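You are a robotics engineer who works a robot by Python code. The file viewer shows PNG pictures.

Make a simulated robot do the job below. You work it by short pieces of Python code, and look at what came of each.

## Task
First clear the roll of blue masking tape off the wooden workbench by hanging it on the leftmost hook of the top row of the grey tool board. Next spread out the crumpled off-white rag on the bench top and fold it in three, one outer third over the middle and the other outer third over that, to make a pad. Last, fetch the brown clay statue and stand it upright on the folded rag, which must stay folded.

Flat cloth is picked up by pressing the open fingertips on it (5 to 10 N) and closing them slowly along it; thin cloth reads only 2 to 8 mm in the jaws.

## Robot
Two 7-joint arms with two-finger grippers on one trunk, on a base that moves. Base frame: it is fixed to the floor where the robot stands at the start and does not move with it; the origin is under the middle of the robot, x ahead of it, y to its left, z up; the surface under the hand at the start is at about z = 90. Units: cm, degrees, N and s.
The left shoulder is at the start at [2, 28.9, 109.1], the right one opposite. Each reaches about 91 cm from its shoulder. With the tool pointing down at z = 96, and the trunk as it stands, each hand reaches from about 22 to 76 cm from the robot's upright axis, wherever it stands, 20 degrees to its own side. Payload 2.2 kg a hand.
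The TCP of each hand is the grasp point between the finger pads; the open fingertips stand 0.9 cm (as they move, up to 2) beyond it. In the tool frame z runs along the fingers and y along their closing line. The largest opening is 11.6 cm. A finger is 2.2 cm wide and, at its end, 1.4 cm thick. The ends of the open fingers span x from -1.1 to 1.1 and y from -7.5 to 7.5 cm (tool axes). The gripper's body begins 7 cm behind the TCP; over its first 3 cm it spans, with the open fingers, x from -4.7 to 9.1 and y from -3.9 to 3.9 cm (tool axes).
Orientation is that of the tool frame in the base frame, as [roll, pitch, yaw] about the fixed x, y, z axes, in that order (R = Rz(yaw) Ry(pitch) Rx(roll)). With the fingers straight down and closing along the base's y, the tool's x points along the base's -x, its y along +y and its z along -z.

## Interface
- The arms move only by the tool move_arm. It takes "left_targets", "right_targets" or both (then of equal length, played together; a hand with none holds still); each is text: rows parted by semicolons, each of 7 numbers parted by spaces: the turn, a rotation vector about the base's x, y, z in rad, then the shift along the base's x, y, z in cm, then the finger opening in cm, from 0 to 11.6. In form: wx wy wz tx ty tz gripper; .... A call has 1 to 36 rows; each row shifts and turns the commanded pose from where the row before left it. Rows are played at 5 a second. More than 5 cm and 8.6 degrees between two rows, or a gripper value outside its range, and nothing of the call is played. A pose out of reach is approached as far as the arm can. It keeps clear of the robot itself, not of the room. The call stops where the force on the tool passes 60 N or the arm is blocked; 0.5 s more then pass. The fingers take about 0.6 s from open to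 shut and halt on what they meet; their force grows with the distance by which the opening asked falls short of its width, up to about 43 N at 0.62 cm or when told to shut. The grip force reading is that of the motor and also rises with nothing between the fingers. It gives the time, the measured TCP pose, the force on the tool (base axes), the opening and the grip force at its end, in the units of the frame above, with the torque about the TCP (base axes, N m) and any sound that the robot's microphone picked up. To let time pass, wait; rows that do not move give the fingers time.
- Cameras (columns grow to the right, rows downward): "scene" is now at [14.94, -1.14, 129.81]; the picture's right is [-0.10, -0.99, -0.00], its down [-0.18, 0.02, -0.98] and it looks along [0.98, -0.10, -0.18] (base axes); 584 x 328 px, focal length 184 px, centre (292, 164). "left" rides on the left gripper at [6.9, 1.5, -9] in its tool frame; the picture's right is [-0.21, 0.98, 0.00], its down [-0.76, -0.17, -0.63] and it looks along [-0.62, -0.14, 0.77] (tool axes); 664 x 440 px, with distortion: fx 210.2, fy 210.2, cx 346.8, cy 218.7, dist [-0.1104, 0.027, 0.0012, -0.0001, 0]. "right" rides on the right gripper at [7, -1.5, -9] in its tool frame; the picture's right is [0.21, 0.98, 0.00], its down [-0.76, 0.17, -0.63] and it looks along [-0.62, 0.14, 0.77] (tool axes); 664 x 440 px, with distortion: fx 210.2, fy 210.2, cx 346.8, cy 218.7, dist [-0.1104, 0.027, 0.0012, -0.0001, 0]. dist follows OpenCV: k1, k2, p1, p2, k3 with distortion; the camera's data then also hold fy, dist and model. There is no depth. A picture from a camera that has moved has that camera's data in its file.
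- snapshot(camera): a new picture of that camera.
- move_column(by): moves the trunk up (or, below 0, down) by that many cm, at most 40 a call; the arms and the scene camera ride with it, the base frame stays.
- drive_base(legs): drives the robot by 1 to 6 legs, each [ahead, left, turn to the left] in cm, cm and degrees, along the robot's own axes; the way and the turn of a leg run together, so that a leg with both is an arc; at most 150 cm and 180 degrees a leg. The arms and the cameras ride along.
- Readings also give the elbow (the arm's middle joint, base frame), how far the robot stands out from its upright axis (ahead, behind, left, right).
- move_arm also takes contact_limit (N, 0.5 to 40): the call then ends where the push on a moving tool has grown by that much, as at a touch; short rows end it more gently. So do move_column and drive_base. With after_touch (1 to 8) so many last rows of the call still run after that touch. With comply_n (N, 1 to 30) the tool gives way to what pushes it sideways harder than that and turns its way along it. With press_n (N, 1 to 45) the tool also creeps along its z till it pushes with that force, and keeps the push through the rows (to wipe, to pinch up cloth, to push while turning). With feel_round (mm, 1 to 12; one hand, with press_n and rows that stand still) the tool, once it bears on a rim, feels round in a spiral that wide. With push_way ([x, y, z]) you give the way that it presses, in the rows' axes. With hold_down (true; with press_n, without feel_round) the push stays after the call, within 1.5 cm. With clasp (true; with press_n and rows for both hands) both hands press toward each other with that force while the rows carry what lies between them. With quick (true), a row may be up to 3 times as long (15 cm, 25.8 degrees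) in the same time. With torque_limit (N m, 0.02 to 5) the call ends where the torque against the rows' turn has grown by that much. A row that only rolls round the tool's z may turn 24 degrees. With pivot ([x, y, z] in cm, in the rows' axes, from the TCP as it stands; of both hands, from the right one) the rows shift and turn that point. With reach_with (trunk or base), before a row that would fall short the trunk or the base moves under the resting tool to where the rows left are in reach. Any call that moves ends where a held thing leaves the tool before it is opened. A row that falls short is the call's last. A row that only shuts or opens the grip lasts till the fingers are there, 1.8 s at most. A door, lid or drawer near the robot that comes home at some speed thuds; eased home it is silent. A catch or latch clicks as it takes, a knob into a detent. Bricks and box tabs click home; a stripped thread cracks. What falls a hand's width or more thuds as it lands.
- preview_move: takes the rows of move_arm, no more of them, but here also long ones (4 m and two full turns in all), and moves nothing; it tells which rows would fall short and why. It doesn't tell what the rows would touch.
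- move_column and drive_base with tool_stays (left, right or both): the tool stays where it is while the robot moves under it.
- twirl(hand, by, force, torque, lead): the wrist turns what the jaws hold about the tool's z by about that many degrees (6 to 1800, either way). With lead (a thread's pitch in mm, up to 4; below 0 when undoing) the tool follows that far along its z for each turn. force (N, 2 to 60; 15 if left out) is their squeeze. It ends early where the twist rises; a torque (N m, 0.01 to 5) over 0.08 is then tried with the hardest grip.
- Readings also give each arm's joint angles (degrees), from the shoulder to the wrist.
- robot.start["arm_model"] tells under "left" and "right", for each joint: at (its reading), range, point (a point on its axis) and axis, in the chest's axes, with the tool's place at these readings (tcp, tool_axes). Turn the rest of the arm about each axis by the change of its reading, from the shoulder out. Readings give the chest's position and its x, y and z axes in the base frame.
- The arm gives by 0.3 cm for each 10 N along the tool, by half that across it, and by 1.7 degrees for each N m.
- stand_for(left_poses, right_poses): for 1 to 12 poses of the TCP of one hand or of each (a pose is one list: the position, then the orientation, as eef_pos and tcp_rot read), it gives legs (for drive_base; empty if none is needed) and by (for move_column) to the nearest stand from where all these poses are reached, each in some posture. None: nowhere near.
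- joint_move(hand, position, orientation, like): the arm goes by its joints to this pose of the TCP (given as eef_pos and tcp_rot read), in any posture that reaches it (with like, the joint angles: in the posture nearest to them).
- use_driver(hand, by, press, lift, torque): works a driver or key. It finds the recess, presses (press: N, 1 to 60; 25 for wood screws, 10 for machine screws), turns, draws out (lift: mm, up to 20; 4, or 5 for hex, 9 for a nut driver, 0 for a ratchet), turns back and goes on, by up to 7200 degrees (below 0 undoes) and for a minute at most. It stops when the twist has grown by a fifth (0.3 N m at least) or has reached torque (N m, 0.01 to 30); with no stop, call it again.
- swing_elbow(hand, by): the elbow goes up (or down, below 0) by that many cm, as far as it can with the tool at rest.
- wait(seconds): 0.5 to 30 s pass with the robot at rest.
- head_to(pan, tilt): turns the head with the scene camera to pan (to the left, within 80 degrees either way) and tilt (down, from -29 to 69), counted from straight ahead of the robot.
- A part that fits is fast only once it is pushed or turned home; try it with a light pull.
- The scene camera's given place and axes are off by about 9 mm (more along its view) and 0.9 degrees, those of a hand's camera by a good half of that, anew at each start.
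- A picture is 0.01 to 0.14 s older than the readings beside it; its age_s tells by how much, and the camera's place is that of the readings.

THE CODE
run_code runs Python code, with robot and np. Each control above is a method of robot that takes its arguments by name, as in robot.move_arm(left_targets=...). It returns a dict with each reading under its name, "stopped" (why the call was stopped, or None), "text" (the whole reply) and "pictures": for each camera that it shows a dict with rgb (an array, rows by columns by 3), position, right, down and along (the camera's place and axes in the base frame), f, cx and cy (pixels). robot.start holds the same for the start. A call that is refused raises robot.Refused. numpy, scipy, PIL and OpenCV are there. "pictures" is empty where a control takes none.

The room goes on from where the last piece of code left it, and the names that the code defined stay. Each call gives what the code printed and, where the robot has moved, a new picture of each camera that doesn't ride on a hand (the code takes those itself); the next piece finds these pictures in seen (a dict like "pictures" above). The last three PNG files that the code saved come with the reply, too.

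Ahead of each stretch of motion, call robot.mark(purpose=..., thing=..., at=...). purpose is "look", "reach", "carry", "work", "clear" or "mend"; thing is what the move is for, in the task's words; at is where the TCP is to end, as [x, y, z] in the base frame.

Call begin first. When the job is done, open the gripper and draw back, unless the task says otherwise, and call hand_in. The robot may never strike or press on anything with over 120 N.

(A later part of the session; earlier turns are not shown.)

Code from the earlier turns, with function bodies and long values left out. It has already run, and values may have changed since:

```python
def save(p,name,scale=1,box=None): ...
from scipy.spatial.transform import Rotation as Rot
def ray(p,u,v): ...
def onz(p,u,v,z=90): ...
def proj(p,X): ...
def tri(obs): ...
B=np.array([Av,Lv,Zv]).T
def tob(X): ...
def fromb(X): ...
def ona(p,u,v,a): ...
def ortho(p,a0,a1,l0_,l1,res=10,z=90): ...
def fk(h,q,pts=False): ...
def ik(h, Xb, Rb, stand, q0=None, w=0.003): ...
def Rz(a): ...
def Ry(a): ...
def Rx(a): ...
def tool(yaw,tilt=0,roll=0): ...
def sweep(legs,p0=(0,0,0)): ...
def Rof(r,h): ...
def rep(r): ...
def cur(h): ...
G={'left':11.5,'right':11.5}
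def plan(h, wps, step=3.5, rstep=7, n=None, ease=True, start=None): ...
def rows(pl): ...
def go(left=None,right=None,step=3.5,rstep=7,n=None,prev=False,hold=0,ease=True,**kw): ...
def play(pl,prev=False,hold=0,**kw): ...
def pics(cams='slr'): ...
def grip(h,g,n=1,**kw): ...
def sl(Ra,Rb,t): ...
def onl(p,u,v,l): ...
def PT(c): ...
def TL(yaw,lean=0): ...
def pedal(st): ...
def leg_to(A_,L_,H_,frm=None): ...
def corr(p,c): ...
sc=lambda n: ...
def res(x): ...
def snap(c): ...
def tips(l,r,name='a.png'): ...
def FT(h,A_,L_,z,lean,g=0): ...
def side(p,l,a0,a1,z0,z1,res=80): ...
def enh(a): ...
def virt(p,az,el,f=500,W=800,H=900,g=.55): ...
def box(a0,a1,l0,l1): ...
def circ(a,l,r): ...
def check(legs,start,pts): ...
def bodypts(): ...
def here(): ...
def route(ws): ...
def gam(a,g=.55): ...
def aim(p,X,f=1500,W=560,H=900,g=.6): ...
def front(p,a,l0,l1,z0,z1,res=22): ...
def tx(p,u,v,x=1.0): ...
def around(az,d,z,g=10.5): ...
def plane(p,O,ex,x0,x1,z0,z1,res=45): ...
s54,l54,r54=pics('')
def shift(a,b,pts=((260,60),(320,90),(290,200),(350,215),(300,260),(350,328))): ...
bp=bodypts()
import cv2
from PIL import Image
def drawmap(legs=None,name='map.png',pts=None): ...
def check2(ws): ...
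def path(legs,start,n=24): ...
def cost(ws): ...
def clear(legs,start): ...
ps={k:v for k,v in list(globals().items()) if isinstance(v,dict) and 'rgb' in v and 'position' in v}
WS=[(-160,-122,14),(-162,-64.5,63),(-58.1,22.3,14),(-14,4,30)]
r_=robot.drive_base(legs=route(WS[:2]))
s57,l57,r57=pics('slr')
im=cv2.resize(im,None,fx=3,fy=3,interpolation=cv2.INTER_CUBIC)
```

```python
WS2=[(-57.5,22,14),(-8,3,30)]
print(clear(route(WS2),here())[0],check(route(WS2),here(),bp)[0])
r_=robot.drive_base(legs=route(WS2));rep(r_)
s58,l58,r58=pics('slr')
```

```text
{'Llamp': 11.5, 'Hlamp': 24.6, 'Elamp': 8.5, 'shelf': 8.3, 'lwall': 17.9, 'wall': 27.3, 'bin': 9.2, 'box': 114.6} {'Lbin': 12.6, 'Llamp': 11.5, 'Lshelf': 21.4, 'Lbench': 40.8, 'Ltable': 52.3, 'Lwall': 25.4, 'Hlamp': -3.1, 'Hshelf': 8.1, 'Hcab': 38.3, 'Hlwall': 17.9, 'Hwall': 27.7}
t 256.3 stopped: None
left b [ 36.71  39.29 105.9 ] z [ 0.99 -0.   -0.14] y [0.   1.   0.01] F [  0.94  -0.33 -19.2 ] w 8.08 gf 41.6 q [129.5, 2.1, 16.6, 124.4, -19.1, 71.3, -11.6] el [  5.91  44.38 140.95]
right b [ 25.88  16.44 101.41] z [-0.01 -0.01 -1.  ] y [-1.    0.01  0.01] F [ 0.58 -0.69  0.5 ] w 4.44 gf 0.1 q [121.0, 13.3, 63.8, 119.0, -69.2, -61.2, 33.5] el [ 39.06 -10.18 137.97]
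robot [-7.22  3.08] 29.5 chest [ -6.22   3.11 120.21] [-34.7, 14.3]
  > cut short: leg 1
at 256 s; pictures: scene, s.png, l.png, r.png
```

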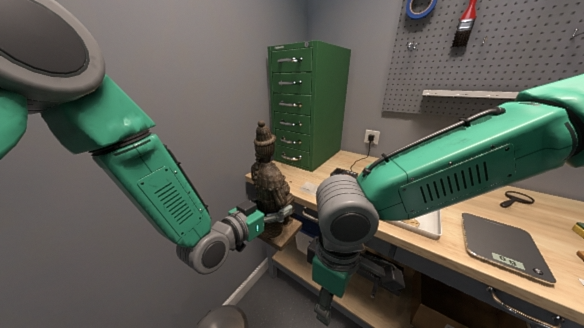

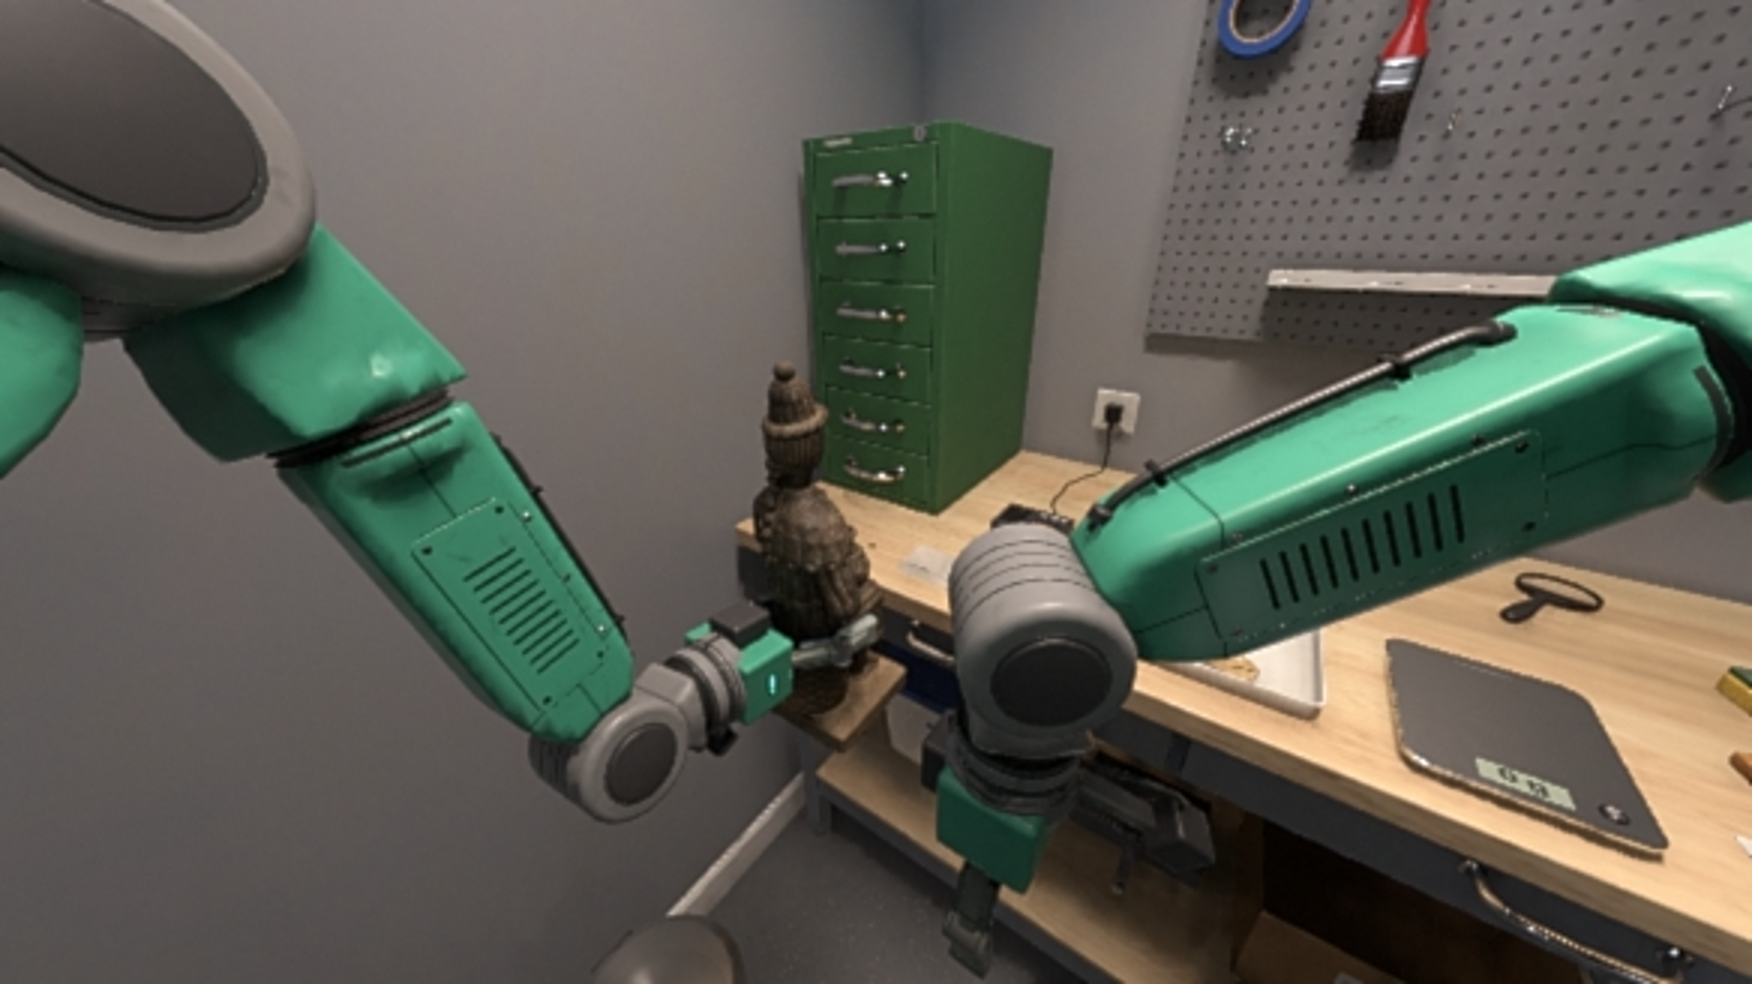

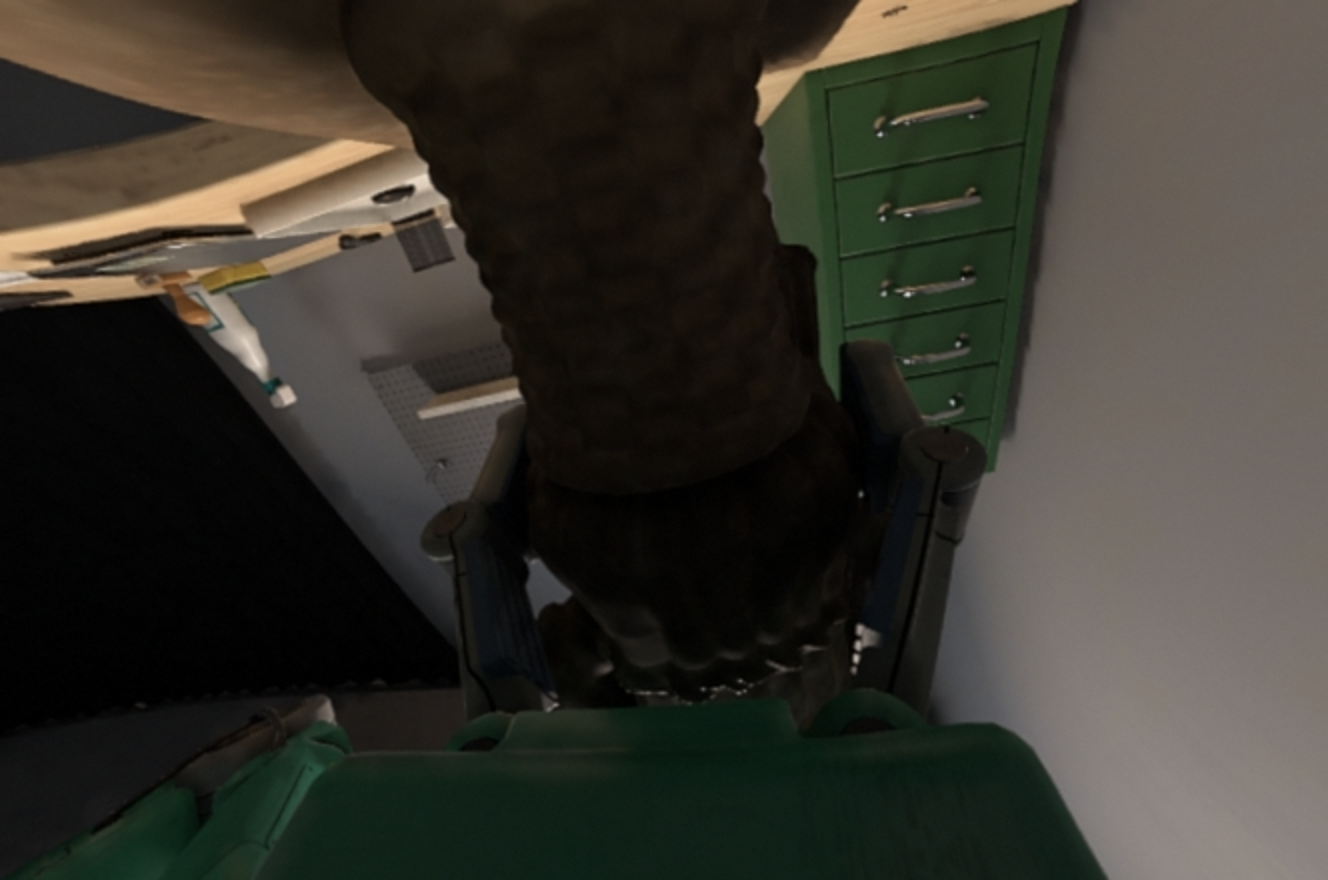

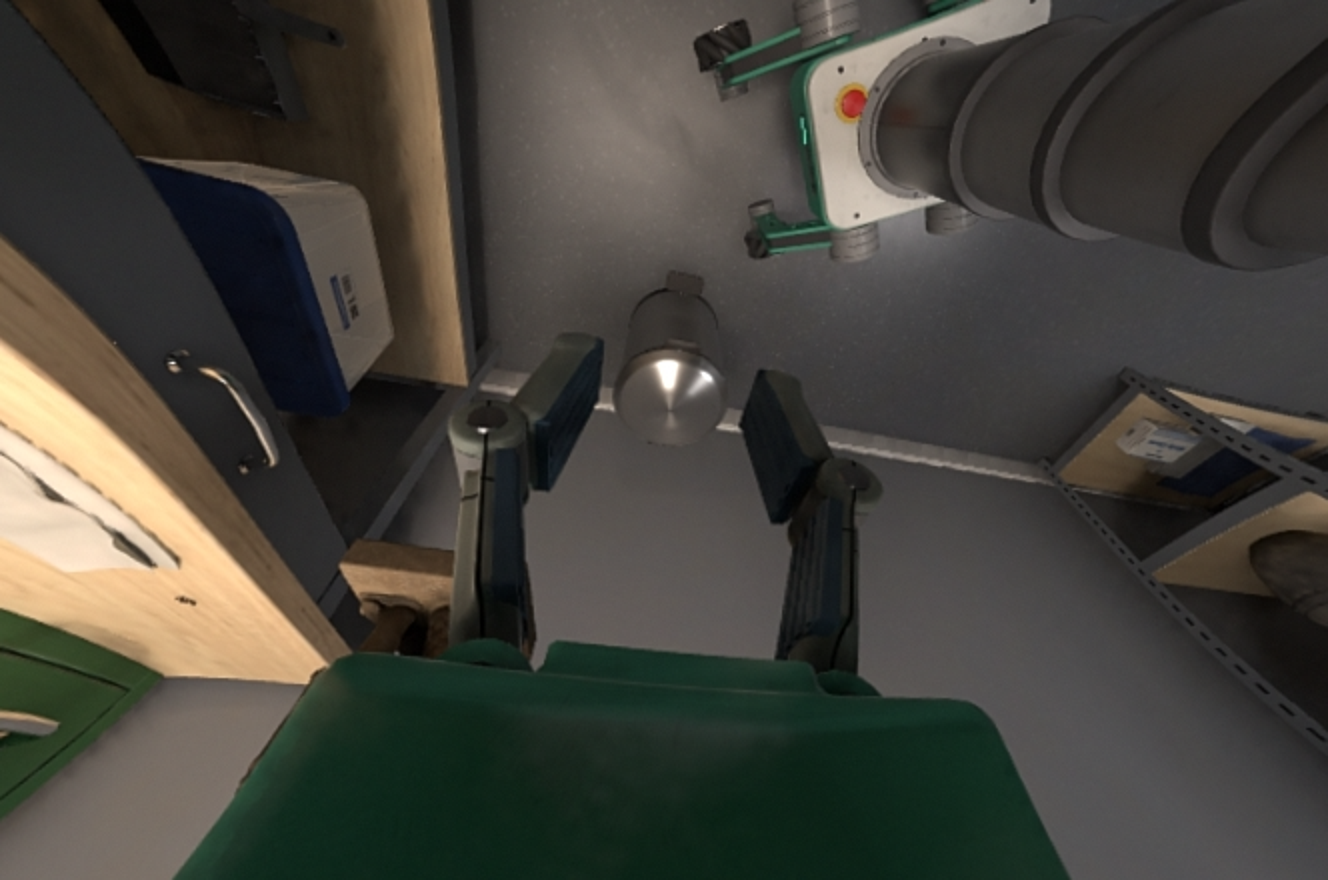

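```python
for u,v,z in ((669,271,3),(703,278,3),(757,259,5),(743,240,5),(180,567,90.8),(68,572,90.8)):
    print(u,v,tob(onz(r58,u/2,v/2,z)))
# statue foot corners
for nm,o in (('front right top',[(s58,907/3,668/3),(r58,339/2,566/2)]),('front right bottom',[(s58,904/3,684/3),(r58,356/2,540/2)])):
    X,e=tri(o);print(nm,tob(X),tob(X)-cur('left')[0],e)
save(s58,'a.png',12,(245,195,315,260))
save(r58,'b.png',8,(155,250,275,340))
Image.fromarray(np.hstack([ortho(s58,55,90,20,60,15,90.8),ortho(r58,55,90,20,60,15,90.8)])).save('c.png')
```

```text
669 271 [24.23 43.99  3.  ]
703 278 [15.38 44.09  3.  ]
757 259 [ 3.58 36.08  5.  ]
743 240 [ 8.17 32.41  5.  ]
180 567 [66.69 49.38 90.8 ]
68 572 [75.64 51.31 90.8 ]
front right top [43.12 33.61 97.45] [ 6.41 -5.68 -8.45] [0.02, 0.02]
front right bottom [43.13 33.83 95.33] [  6.42  -5.46 -10.57] [0.17, 0.17]
at 256 s; pictures: a.png, b.png, c.png
```

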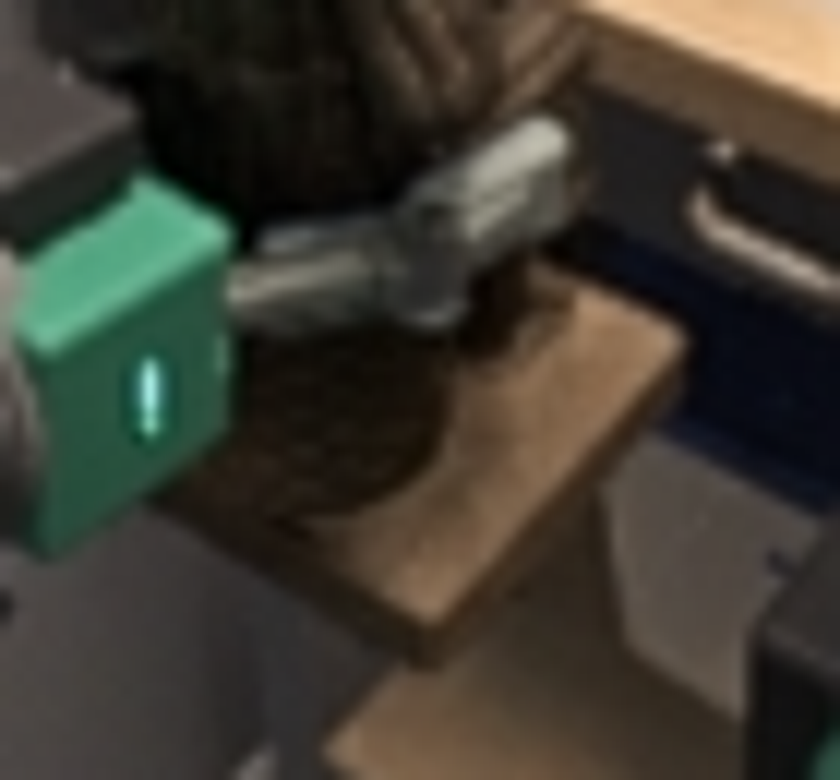

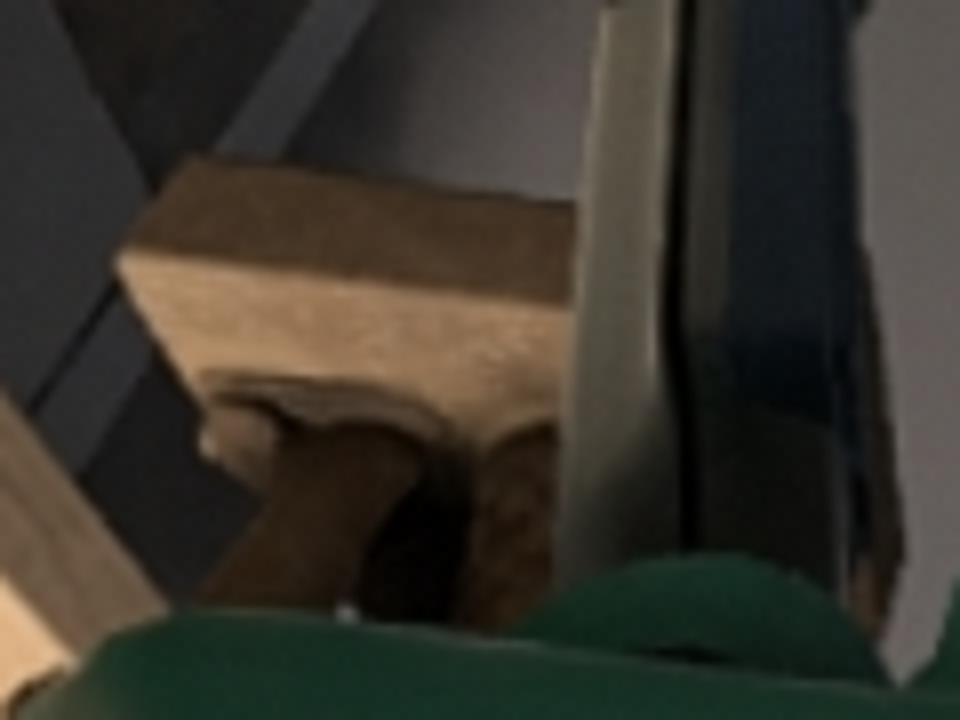

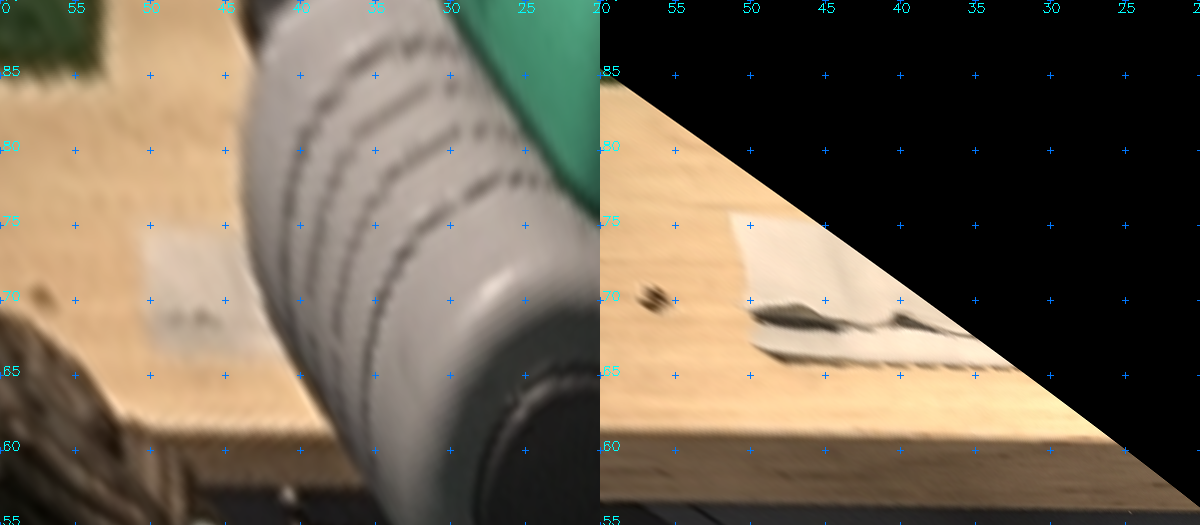

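```python
h=here()
r_=robot.drive_base(legs=route([(h[0]+32.8,h[1]-0.1,h[2])]));rep(r_)
s59,l59,r59=pics('sr')
Image.fromarray(np.hstack([ortho(s59,55,90,20,60,15,90.8),ortho(r59,55,90,20,60,15,90.8)])).save('c.png')
```

```text
t 259.1 stopped: None
left b [ 69.4   39.78 106.04] z [ 0.99  0.   -0.14] y [0. 1. 0.] F [  0.03  -0.58 -17.9 ] w 8.08 gf 41.8 q [129.5, 1.9, 16.8, 124.2, -18.8, 71.2, -11.7] el [ 39.04  44.51 141.44]
right b [ 58.47  16.88 101.45] z [-0.01 -0.   -1.  ] y [-1.    0.01  0.01] F [-0.78 -0.28  0.2 ] w 4.44 gf 0.1 q [121.0, 13.6, 63.7, 119.2, -69.3, -61.2, 33.3] el [ 71.87 -10.06 137.59]
robot [25.72  3.33] 29.9 chest [ 26.27   3.62 120.23] [-34.7, 14.3]
at 259 s; pictures: scene, s.png, r.png, c.png
```

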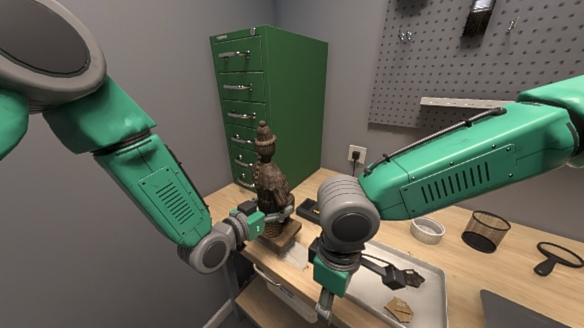

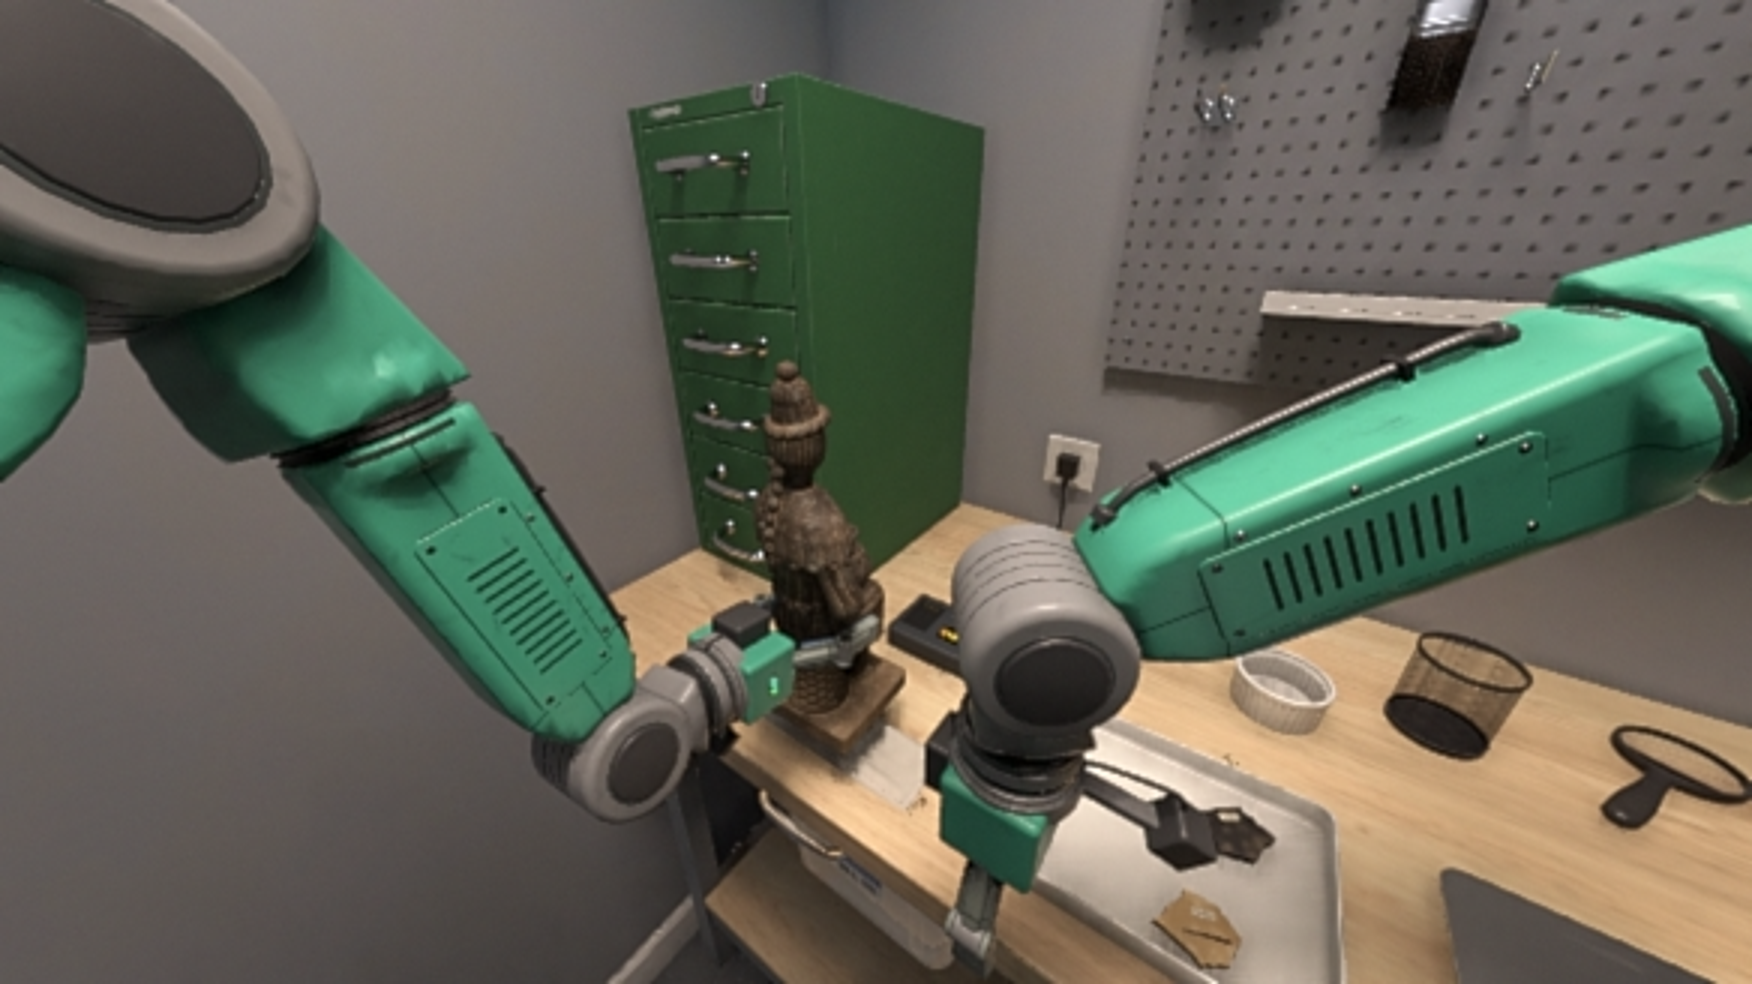

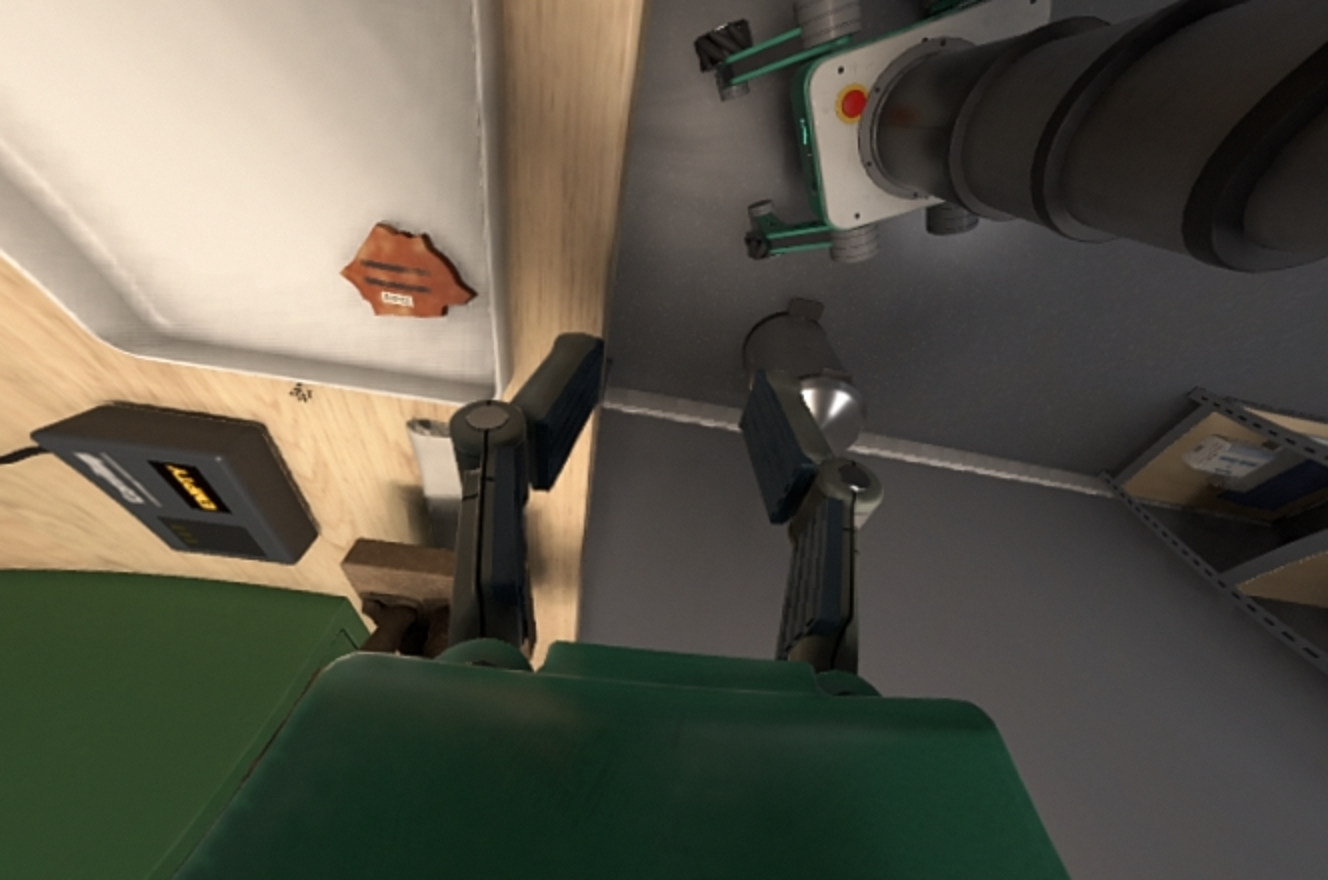

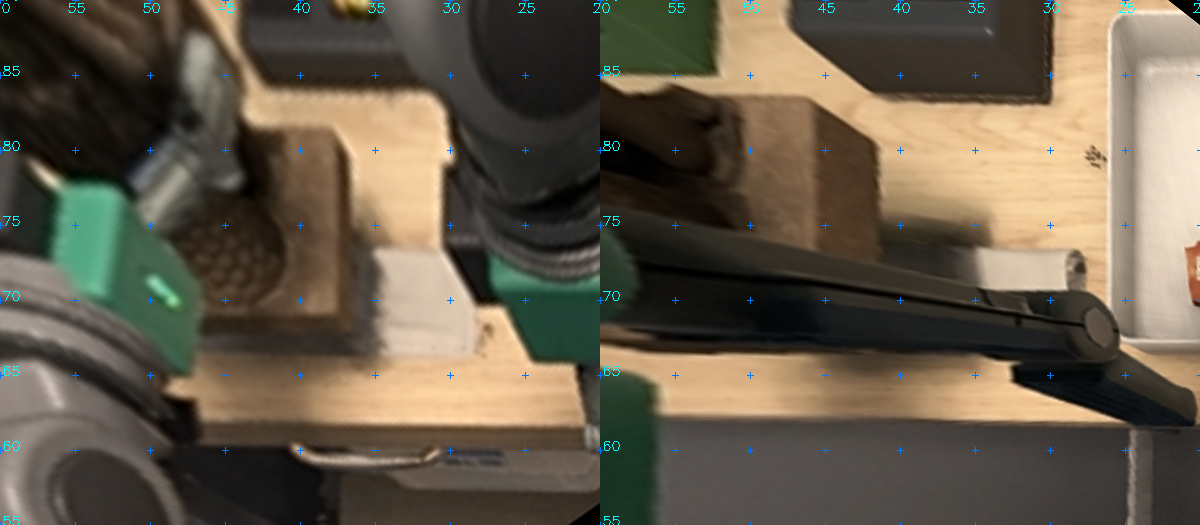

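```python
robot.mark(purpose='carry',thing='brown clay statue',at=list(fromb([69.75,39.4,100.7])))
P,R=cur('left')
d=np.array([69.75,39.4,0])-[P[0],P[1],0]
dz=[-.4,-.5,-.5,-.5,-.5,-.5,-.45,-.4,-.3,-.25,-.2,-.2,-.15,-.15,-.15,-.12,-.12,-.12,-.12,-.1,-.1]
print(P[2]+np.sum(dz))
rows=[]
for i,z in enumerate(dz):
    t=B@(d/6*(i<6)+[0,0,z]);rows.append('0 0 0 %.3f %.3f %.3f 0'%tuple(t))
r_=robot.move_arm(left_targets=';'.join(rows),contact_limit=14);rep(r_);print(r_['left_ft_torque'])
s60,l60,r60=pics('lr');save(s60,'a.png',7,(215,110,345,290))
```

```text
100.21000000000001
t 263.6 stopped: stopped in row 20 (left hand): the force on the tool changed by as much as was asked; the commanded pose now lies on the row's line, as far along as the tool got
left b [ 69.49  39.24 100.87] z [ 0.99 -0.   -0.14] y [0. 1. 0.] F [ -1.03  -0.44 -10.8 ] w 8.08 gf 41.6 q [120.9, 0.3, 16.0, 120.1, -19.7, 75.7, -12.8] el [ 41.68  45.02 136.76]
right b [ 58.41  16.88 101.46] z [-0.01 -0.   -1.  ] y [-1.    0.01  0.01] F [-0.89  0.25  0.  ] w 4.44 gf 0.0 q [121.0, 13.6, 63.7, 119.1, -69.3, -61.2, 33.2] el [ 72.13 -10.1  137.66]
robot [25.71  3.36] 29.9 chest [ 25.97   3.48 120.28] [-34.7, 14.3]
  > left joints allow a turn about the tool's z of: [50.0, -330.0]
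  > stopped in row 20 (left hand): the force on the tool changed by as much as was asked; the commanded pose now lies on the row's line, as far along as the tool got
[-0.15, 0.0, -0.04]
at 264 s; pictures: scene, l.png, r.png, a.png
```

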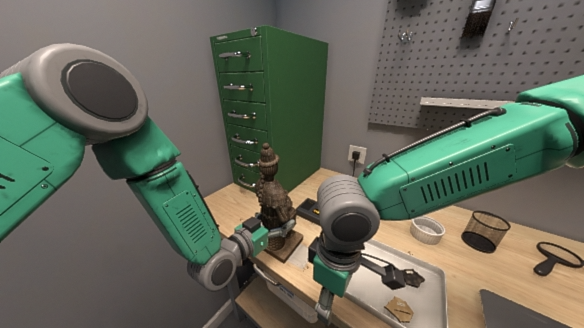

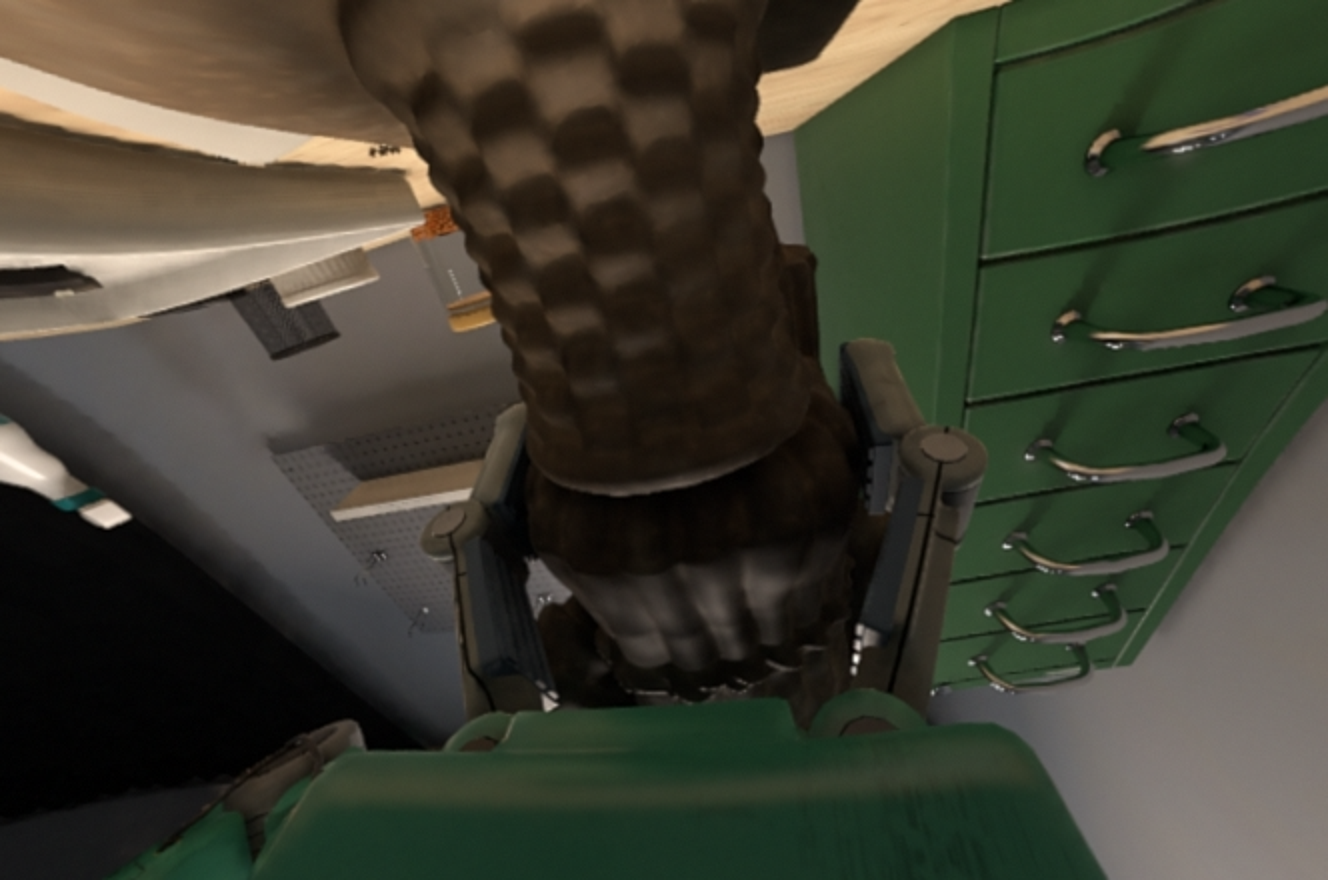

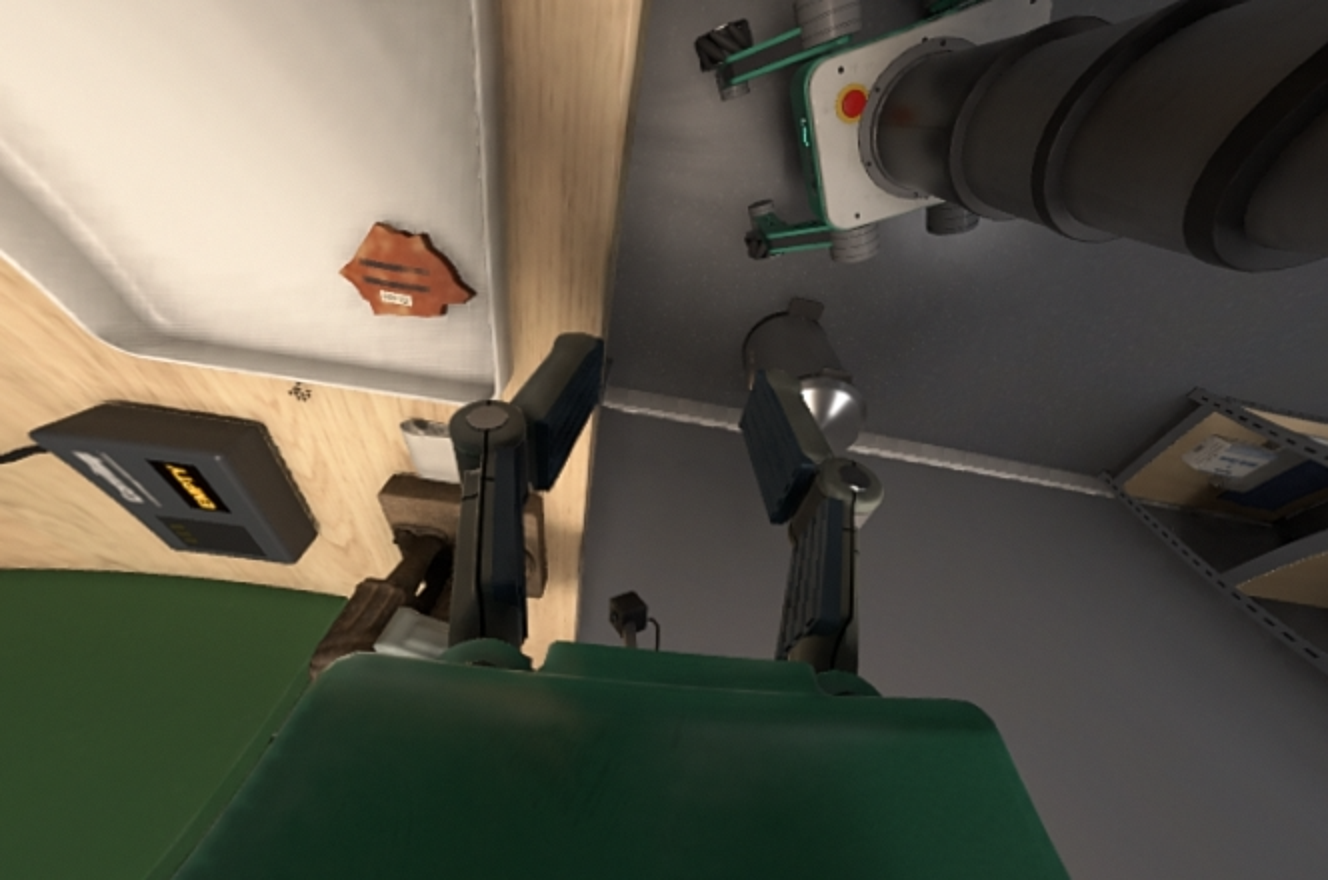

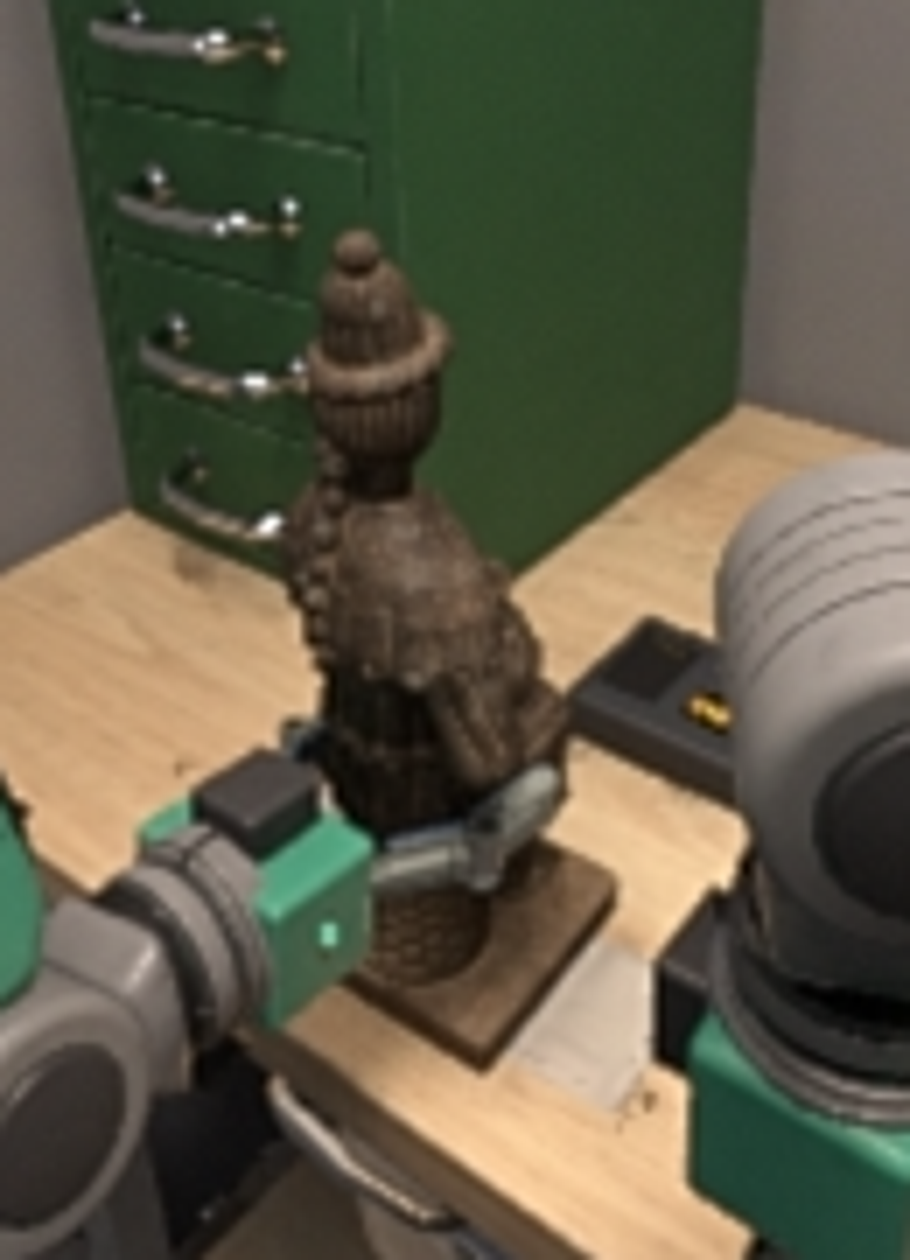

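```python
def rows(p):
    o=[]
    for (P0,Ra,_),(P1,Rb,g) in zip(p[:-1],p[1:]):
        w=B@Rot.from_matrix(Rb@Ra.T).as_rotvec();t=B@(P1-P0)
        o.append('%.4f %.4f %.4f %.3f %.3f %.3f %.2f'%(*w,*t,g))
    return ';'.join(o)
r_=robot.move_arm(left_targets='0 0 0 0 0 -0.1 0;0 0 0 0 0 -0.1 0');rep(r_);print(tob(r_['left_ft_torque']))
Fz=r_['left_ft_force'][2]
if -6<Fz<10 and np.linalg.norm(r_['left_ft_torque'])<0.6:
    robot.mark(purpose='clear',thing='brown clay statue',at=list(fromb([55,39.2,102.5])))
    r_=robot.move_arm(left_targets=';'.join('0 0 0 0 0 0 %.2f'%g for g in (7.7,8.1,8.5,9.0,9.8,10.7,11.6)));G['left']=11.6;rep(r_)
s61,l61,r61=pics('lr');save(s61,'a.png',7,(215,110,345,290))
```

```text
t 264.5 stopped: None
left b [ 69.5   39.25 100.84] z [ 0.99 -0.   -0.14] y [ 0.  1. -0.] F [-0.77  2.25 -6.4 ] w 8.08 gf 42.3 q [120.9, 0.3, 16.1, 120.1, -19.7, 75.7, -12.7] el [ 41.68  45.02 136.76]
right b [ 58.38  16.95 101.48] z [-0.01 -0.   -1.  ] y [-1.    0.01  0.01] F [-0.44  0.31 -0.3 ] w 4.44 gf 0.0 q [121.0, 13.6, 63.7, 119.1, -69.3, -61.2, 33.2] el [ 72.13 -10.1  137.66]
robot [25.72  3.36] 29.9 chest [ 25.97   3.52 120.29] [-34.7, 14.3]
  > left joints allow a turn about the tool's z of: [50.0, -330.0]
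[-0.15  0.06 -0.03]
at 265 s; pictures: scene, l.png, r.png, a.png
```

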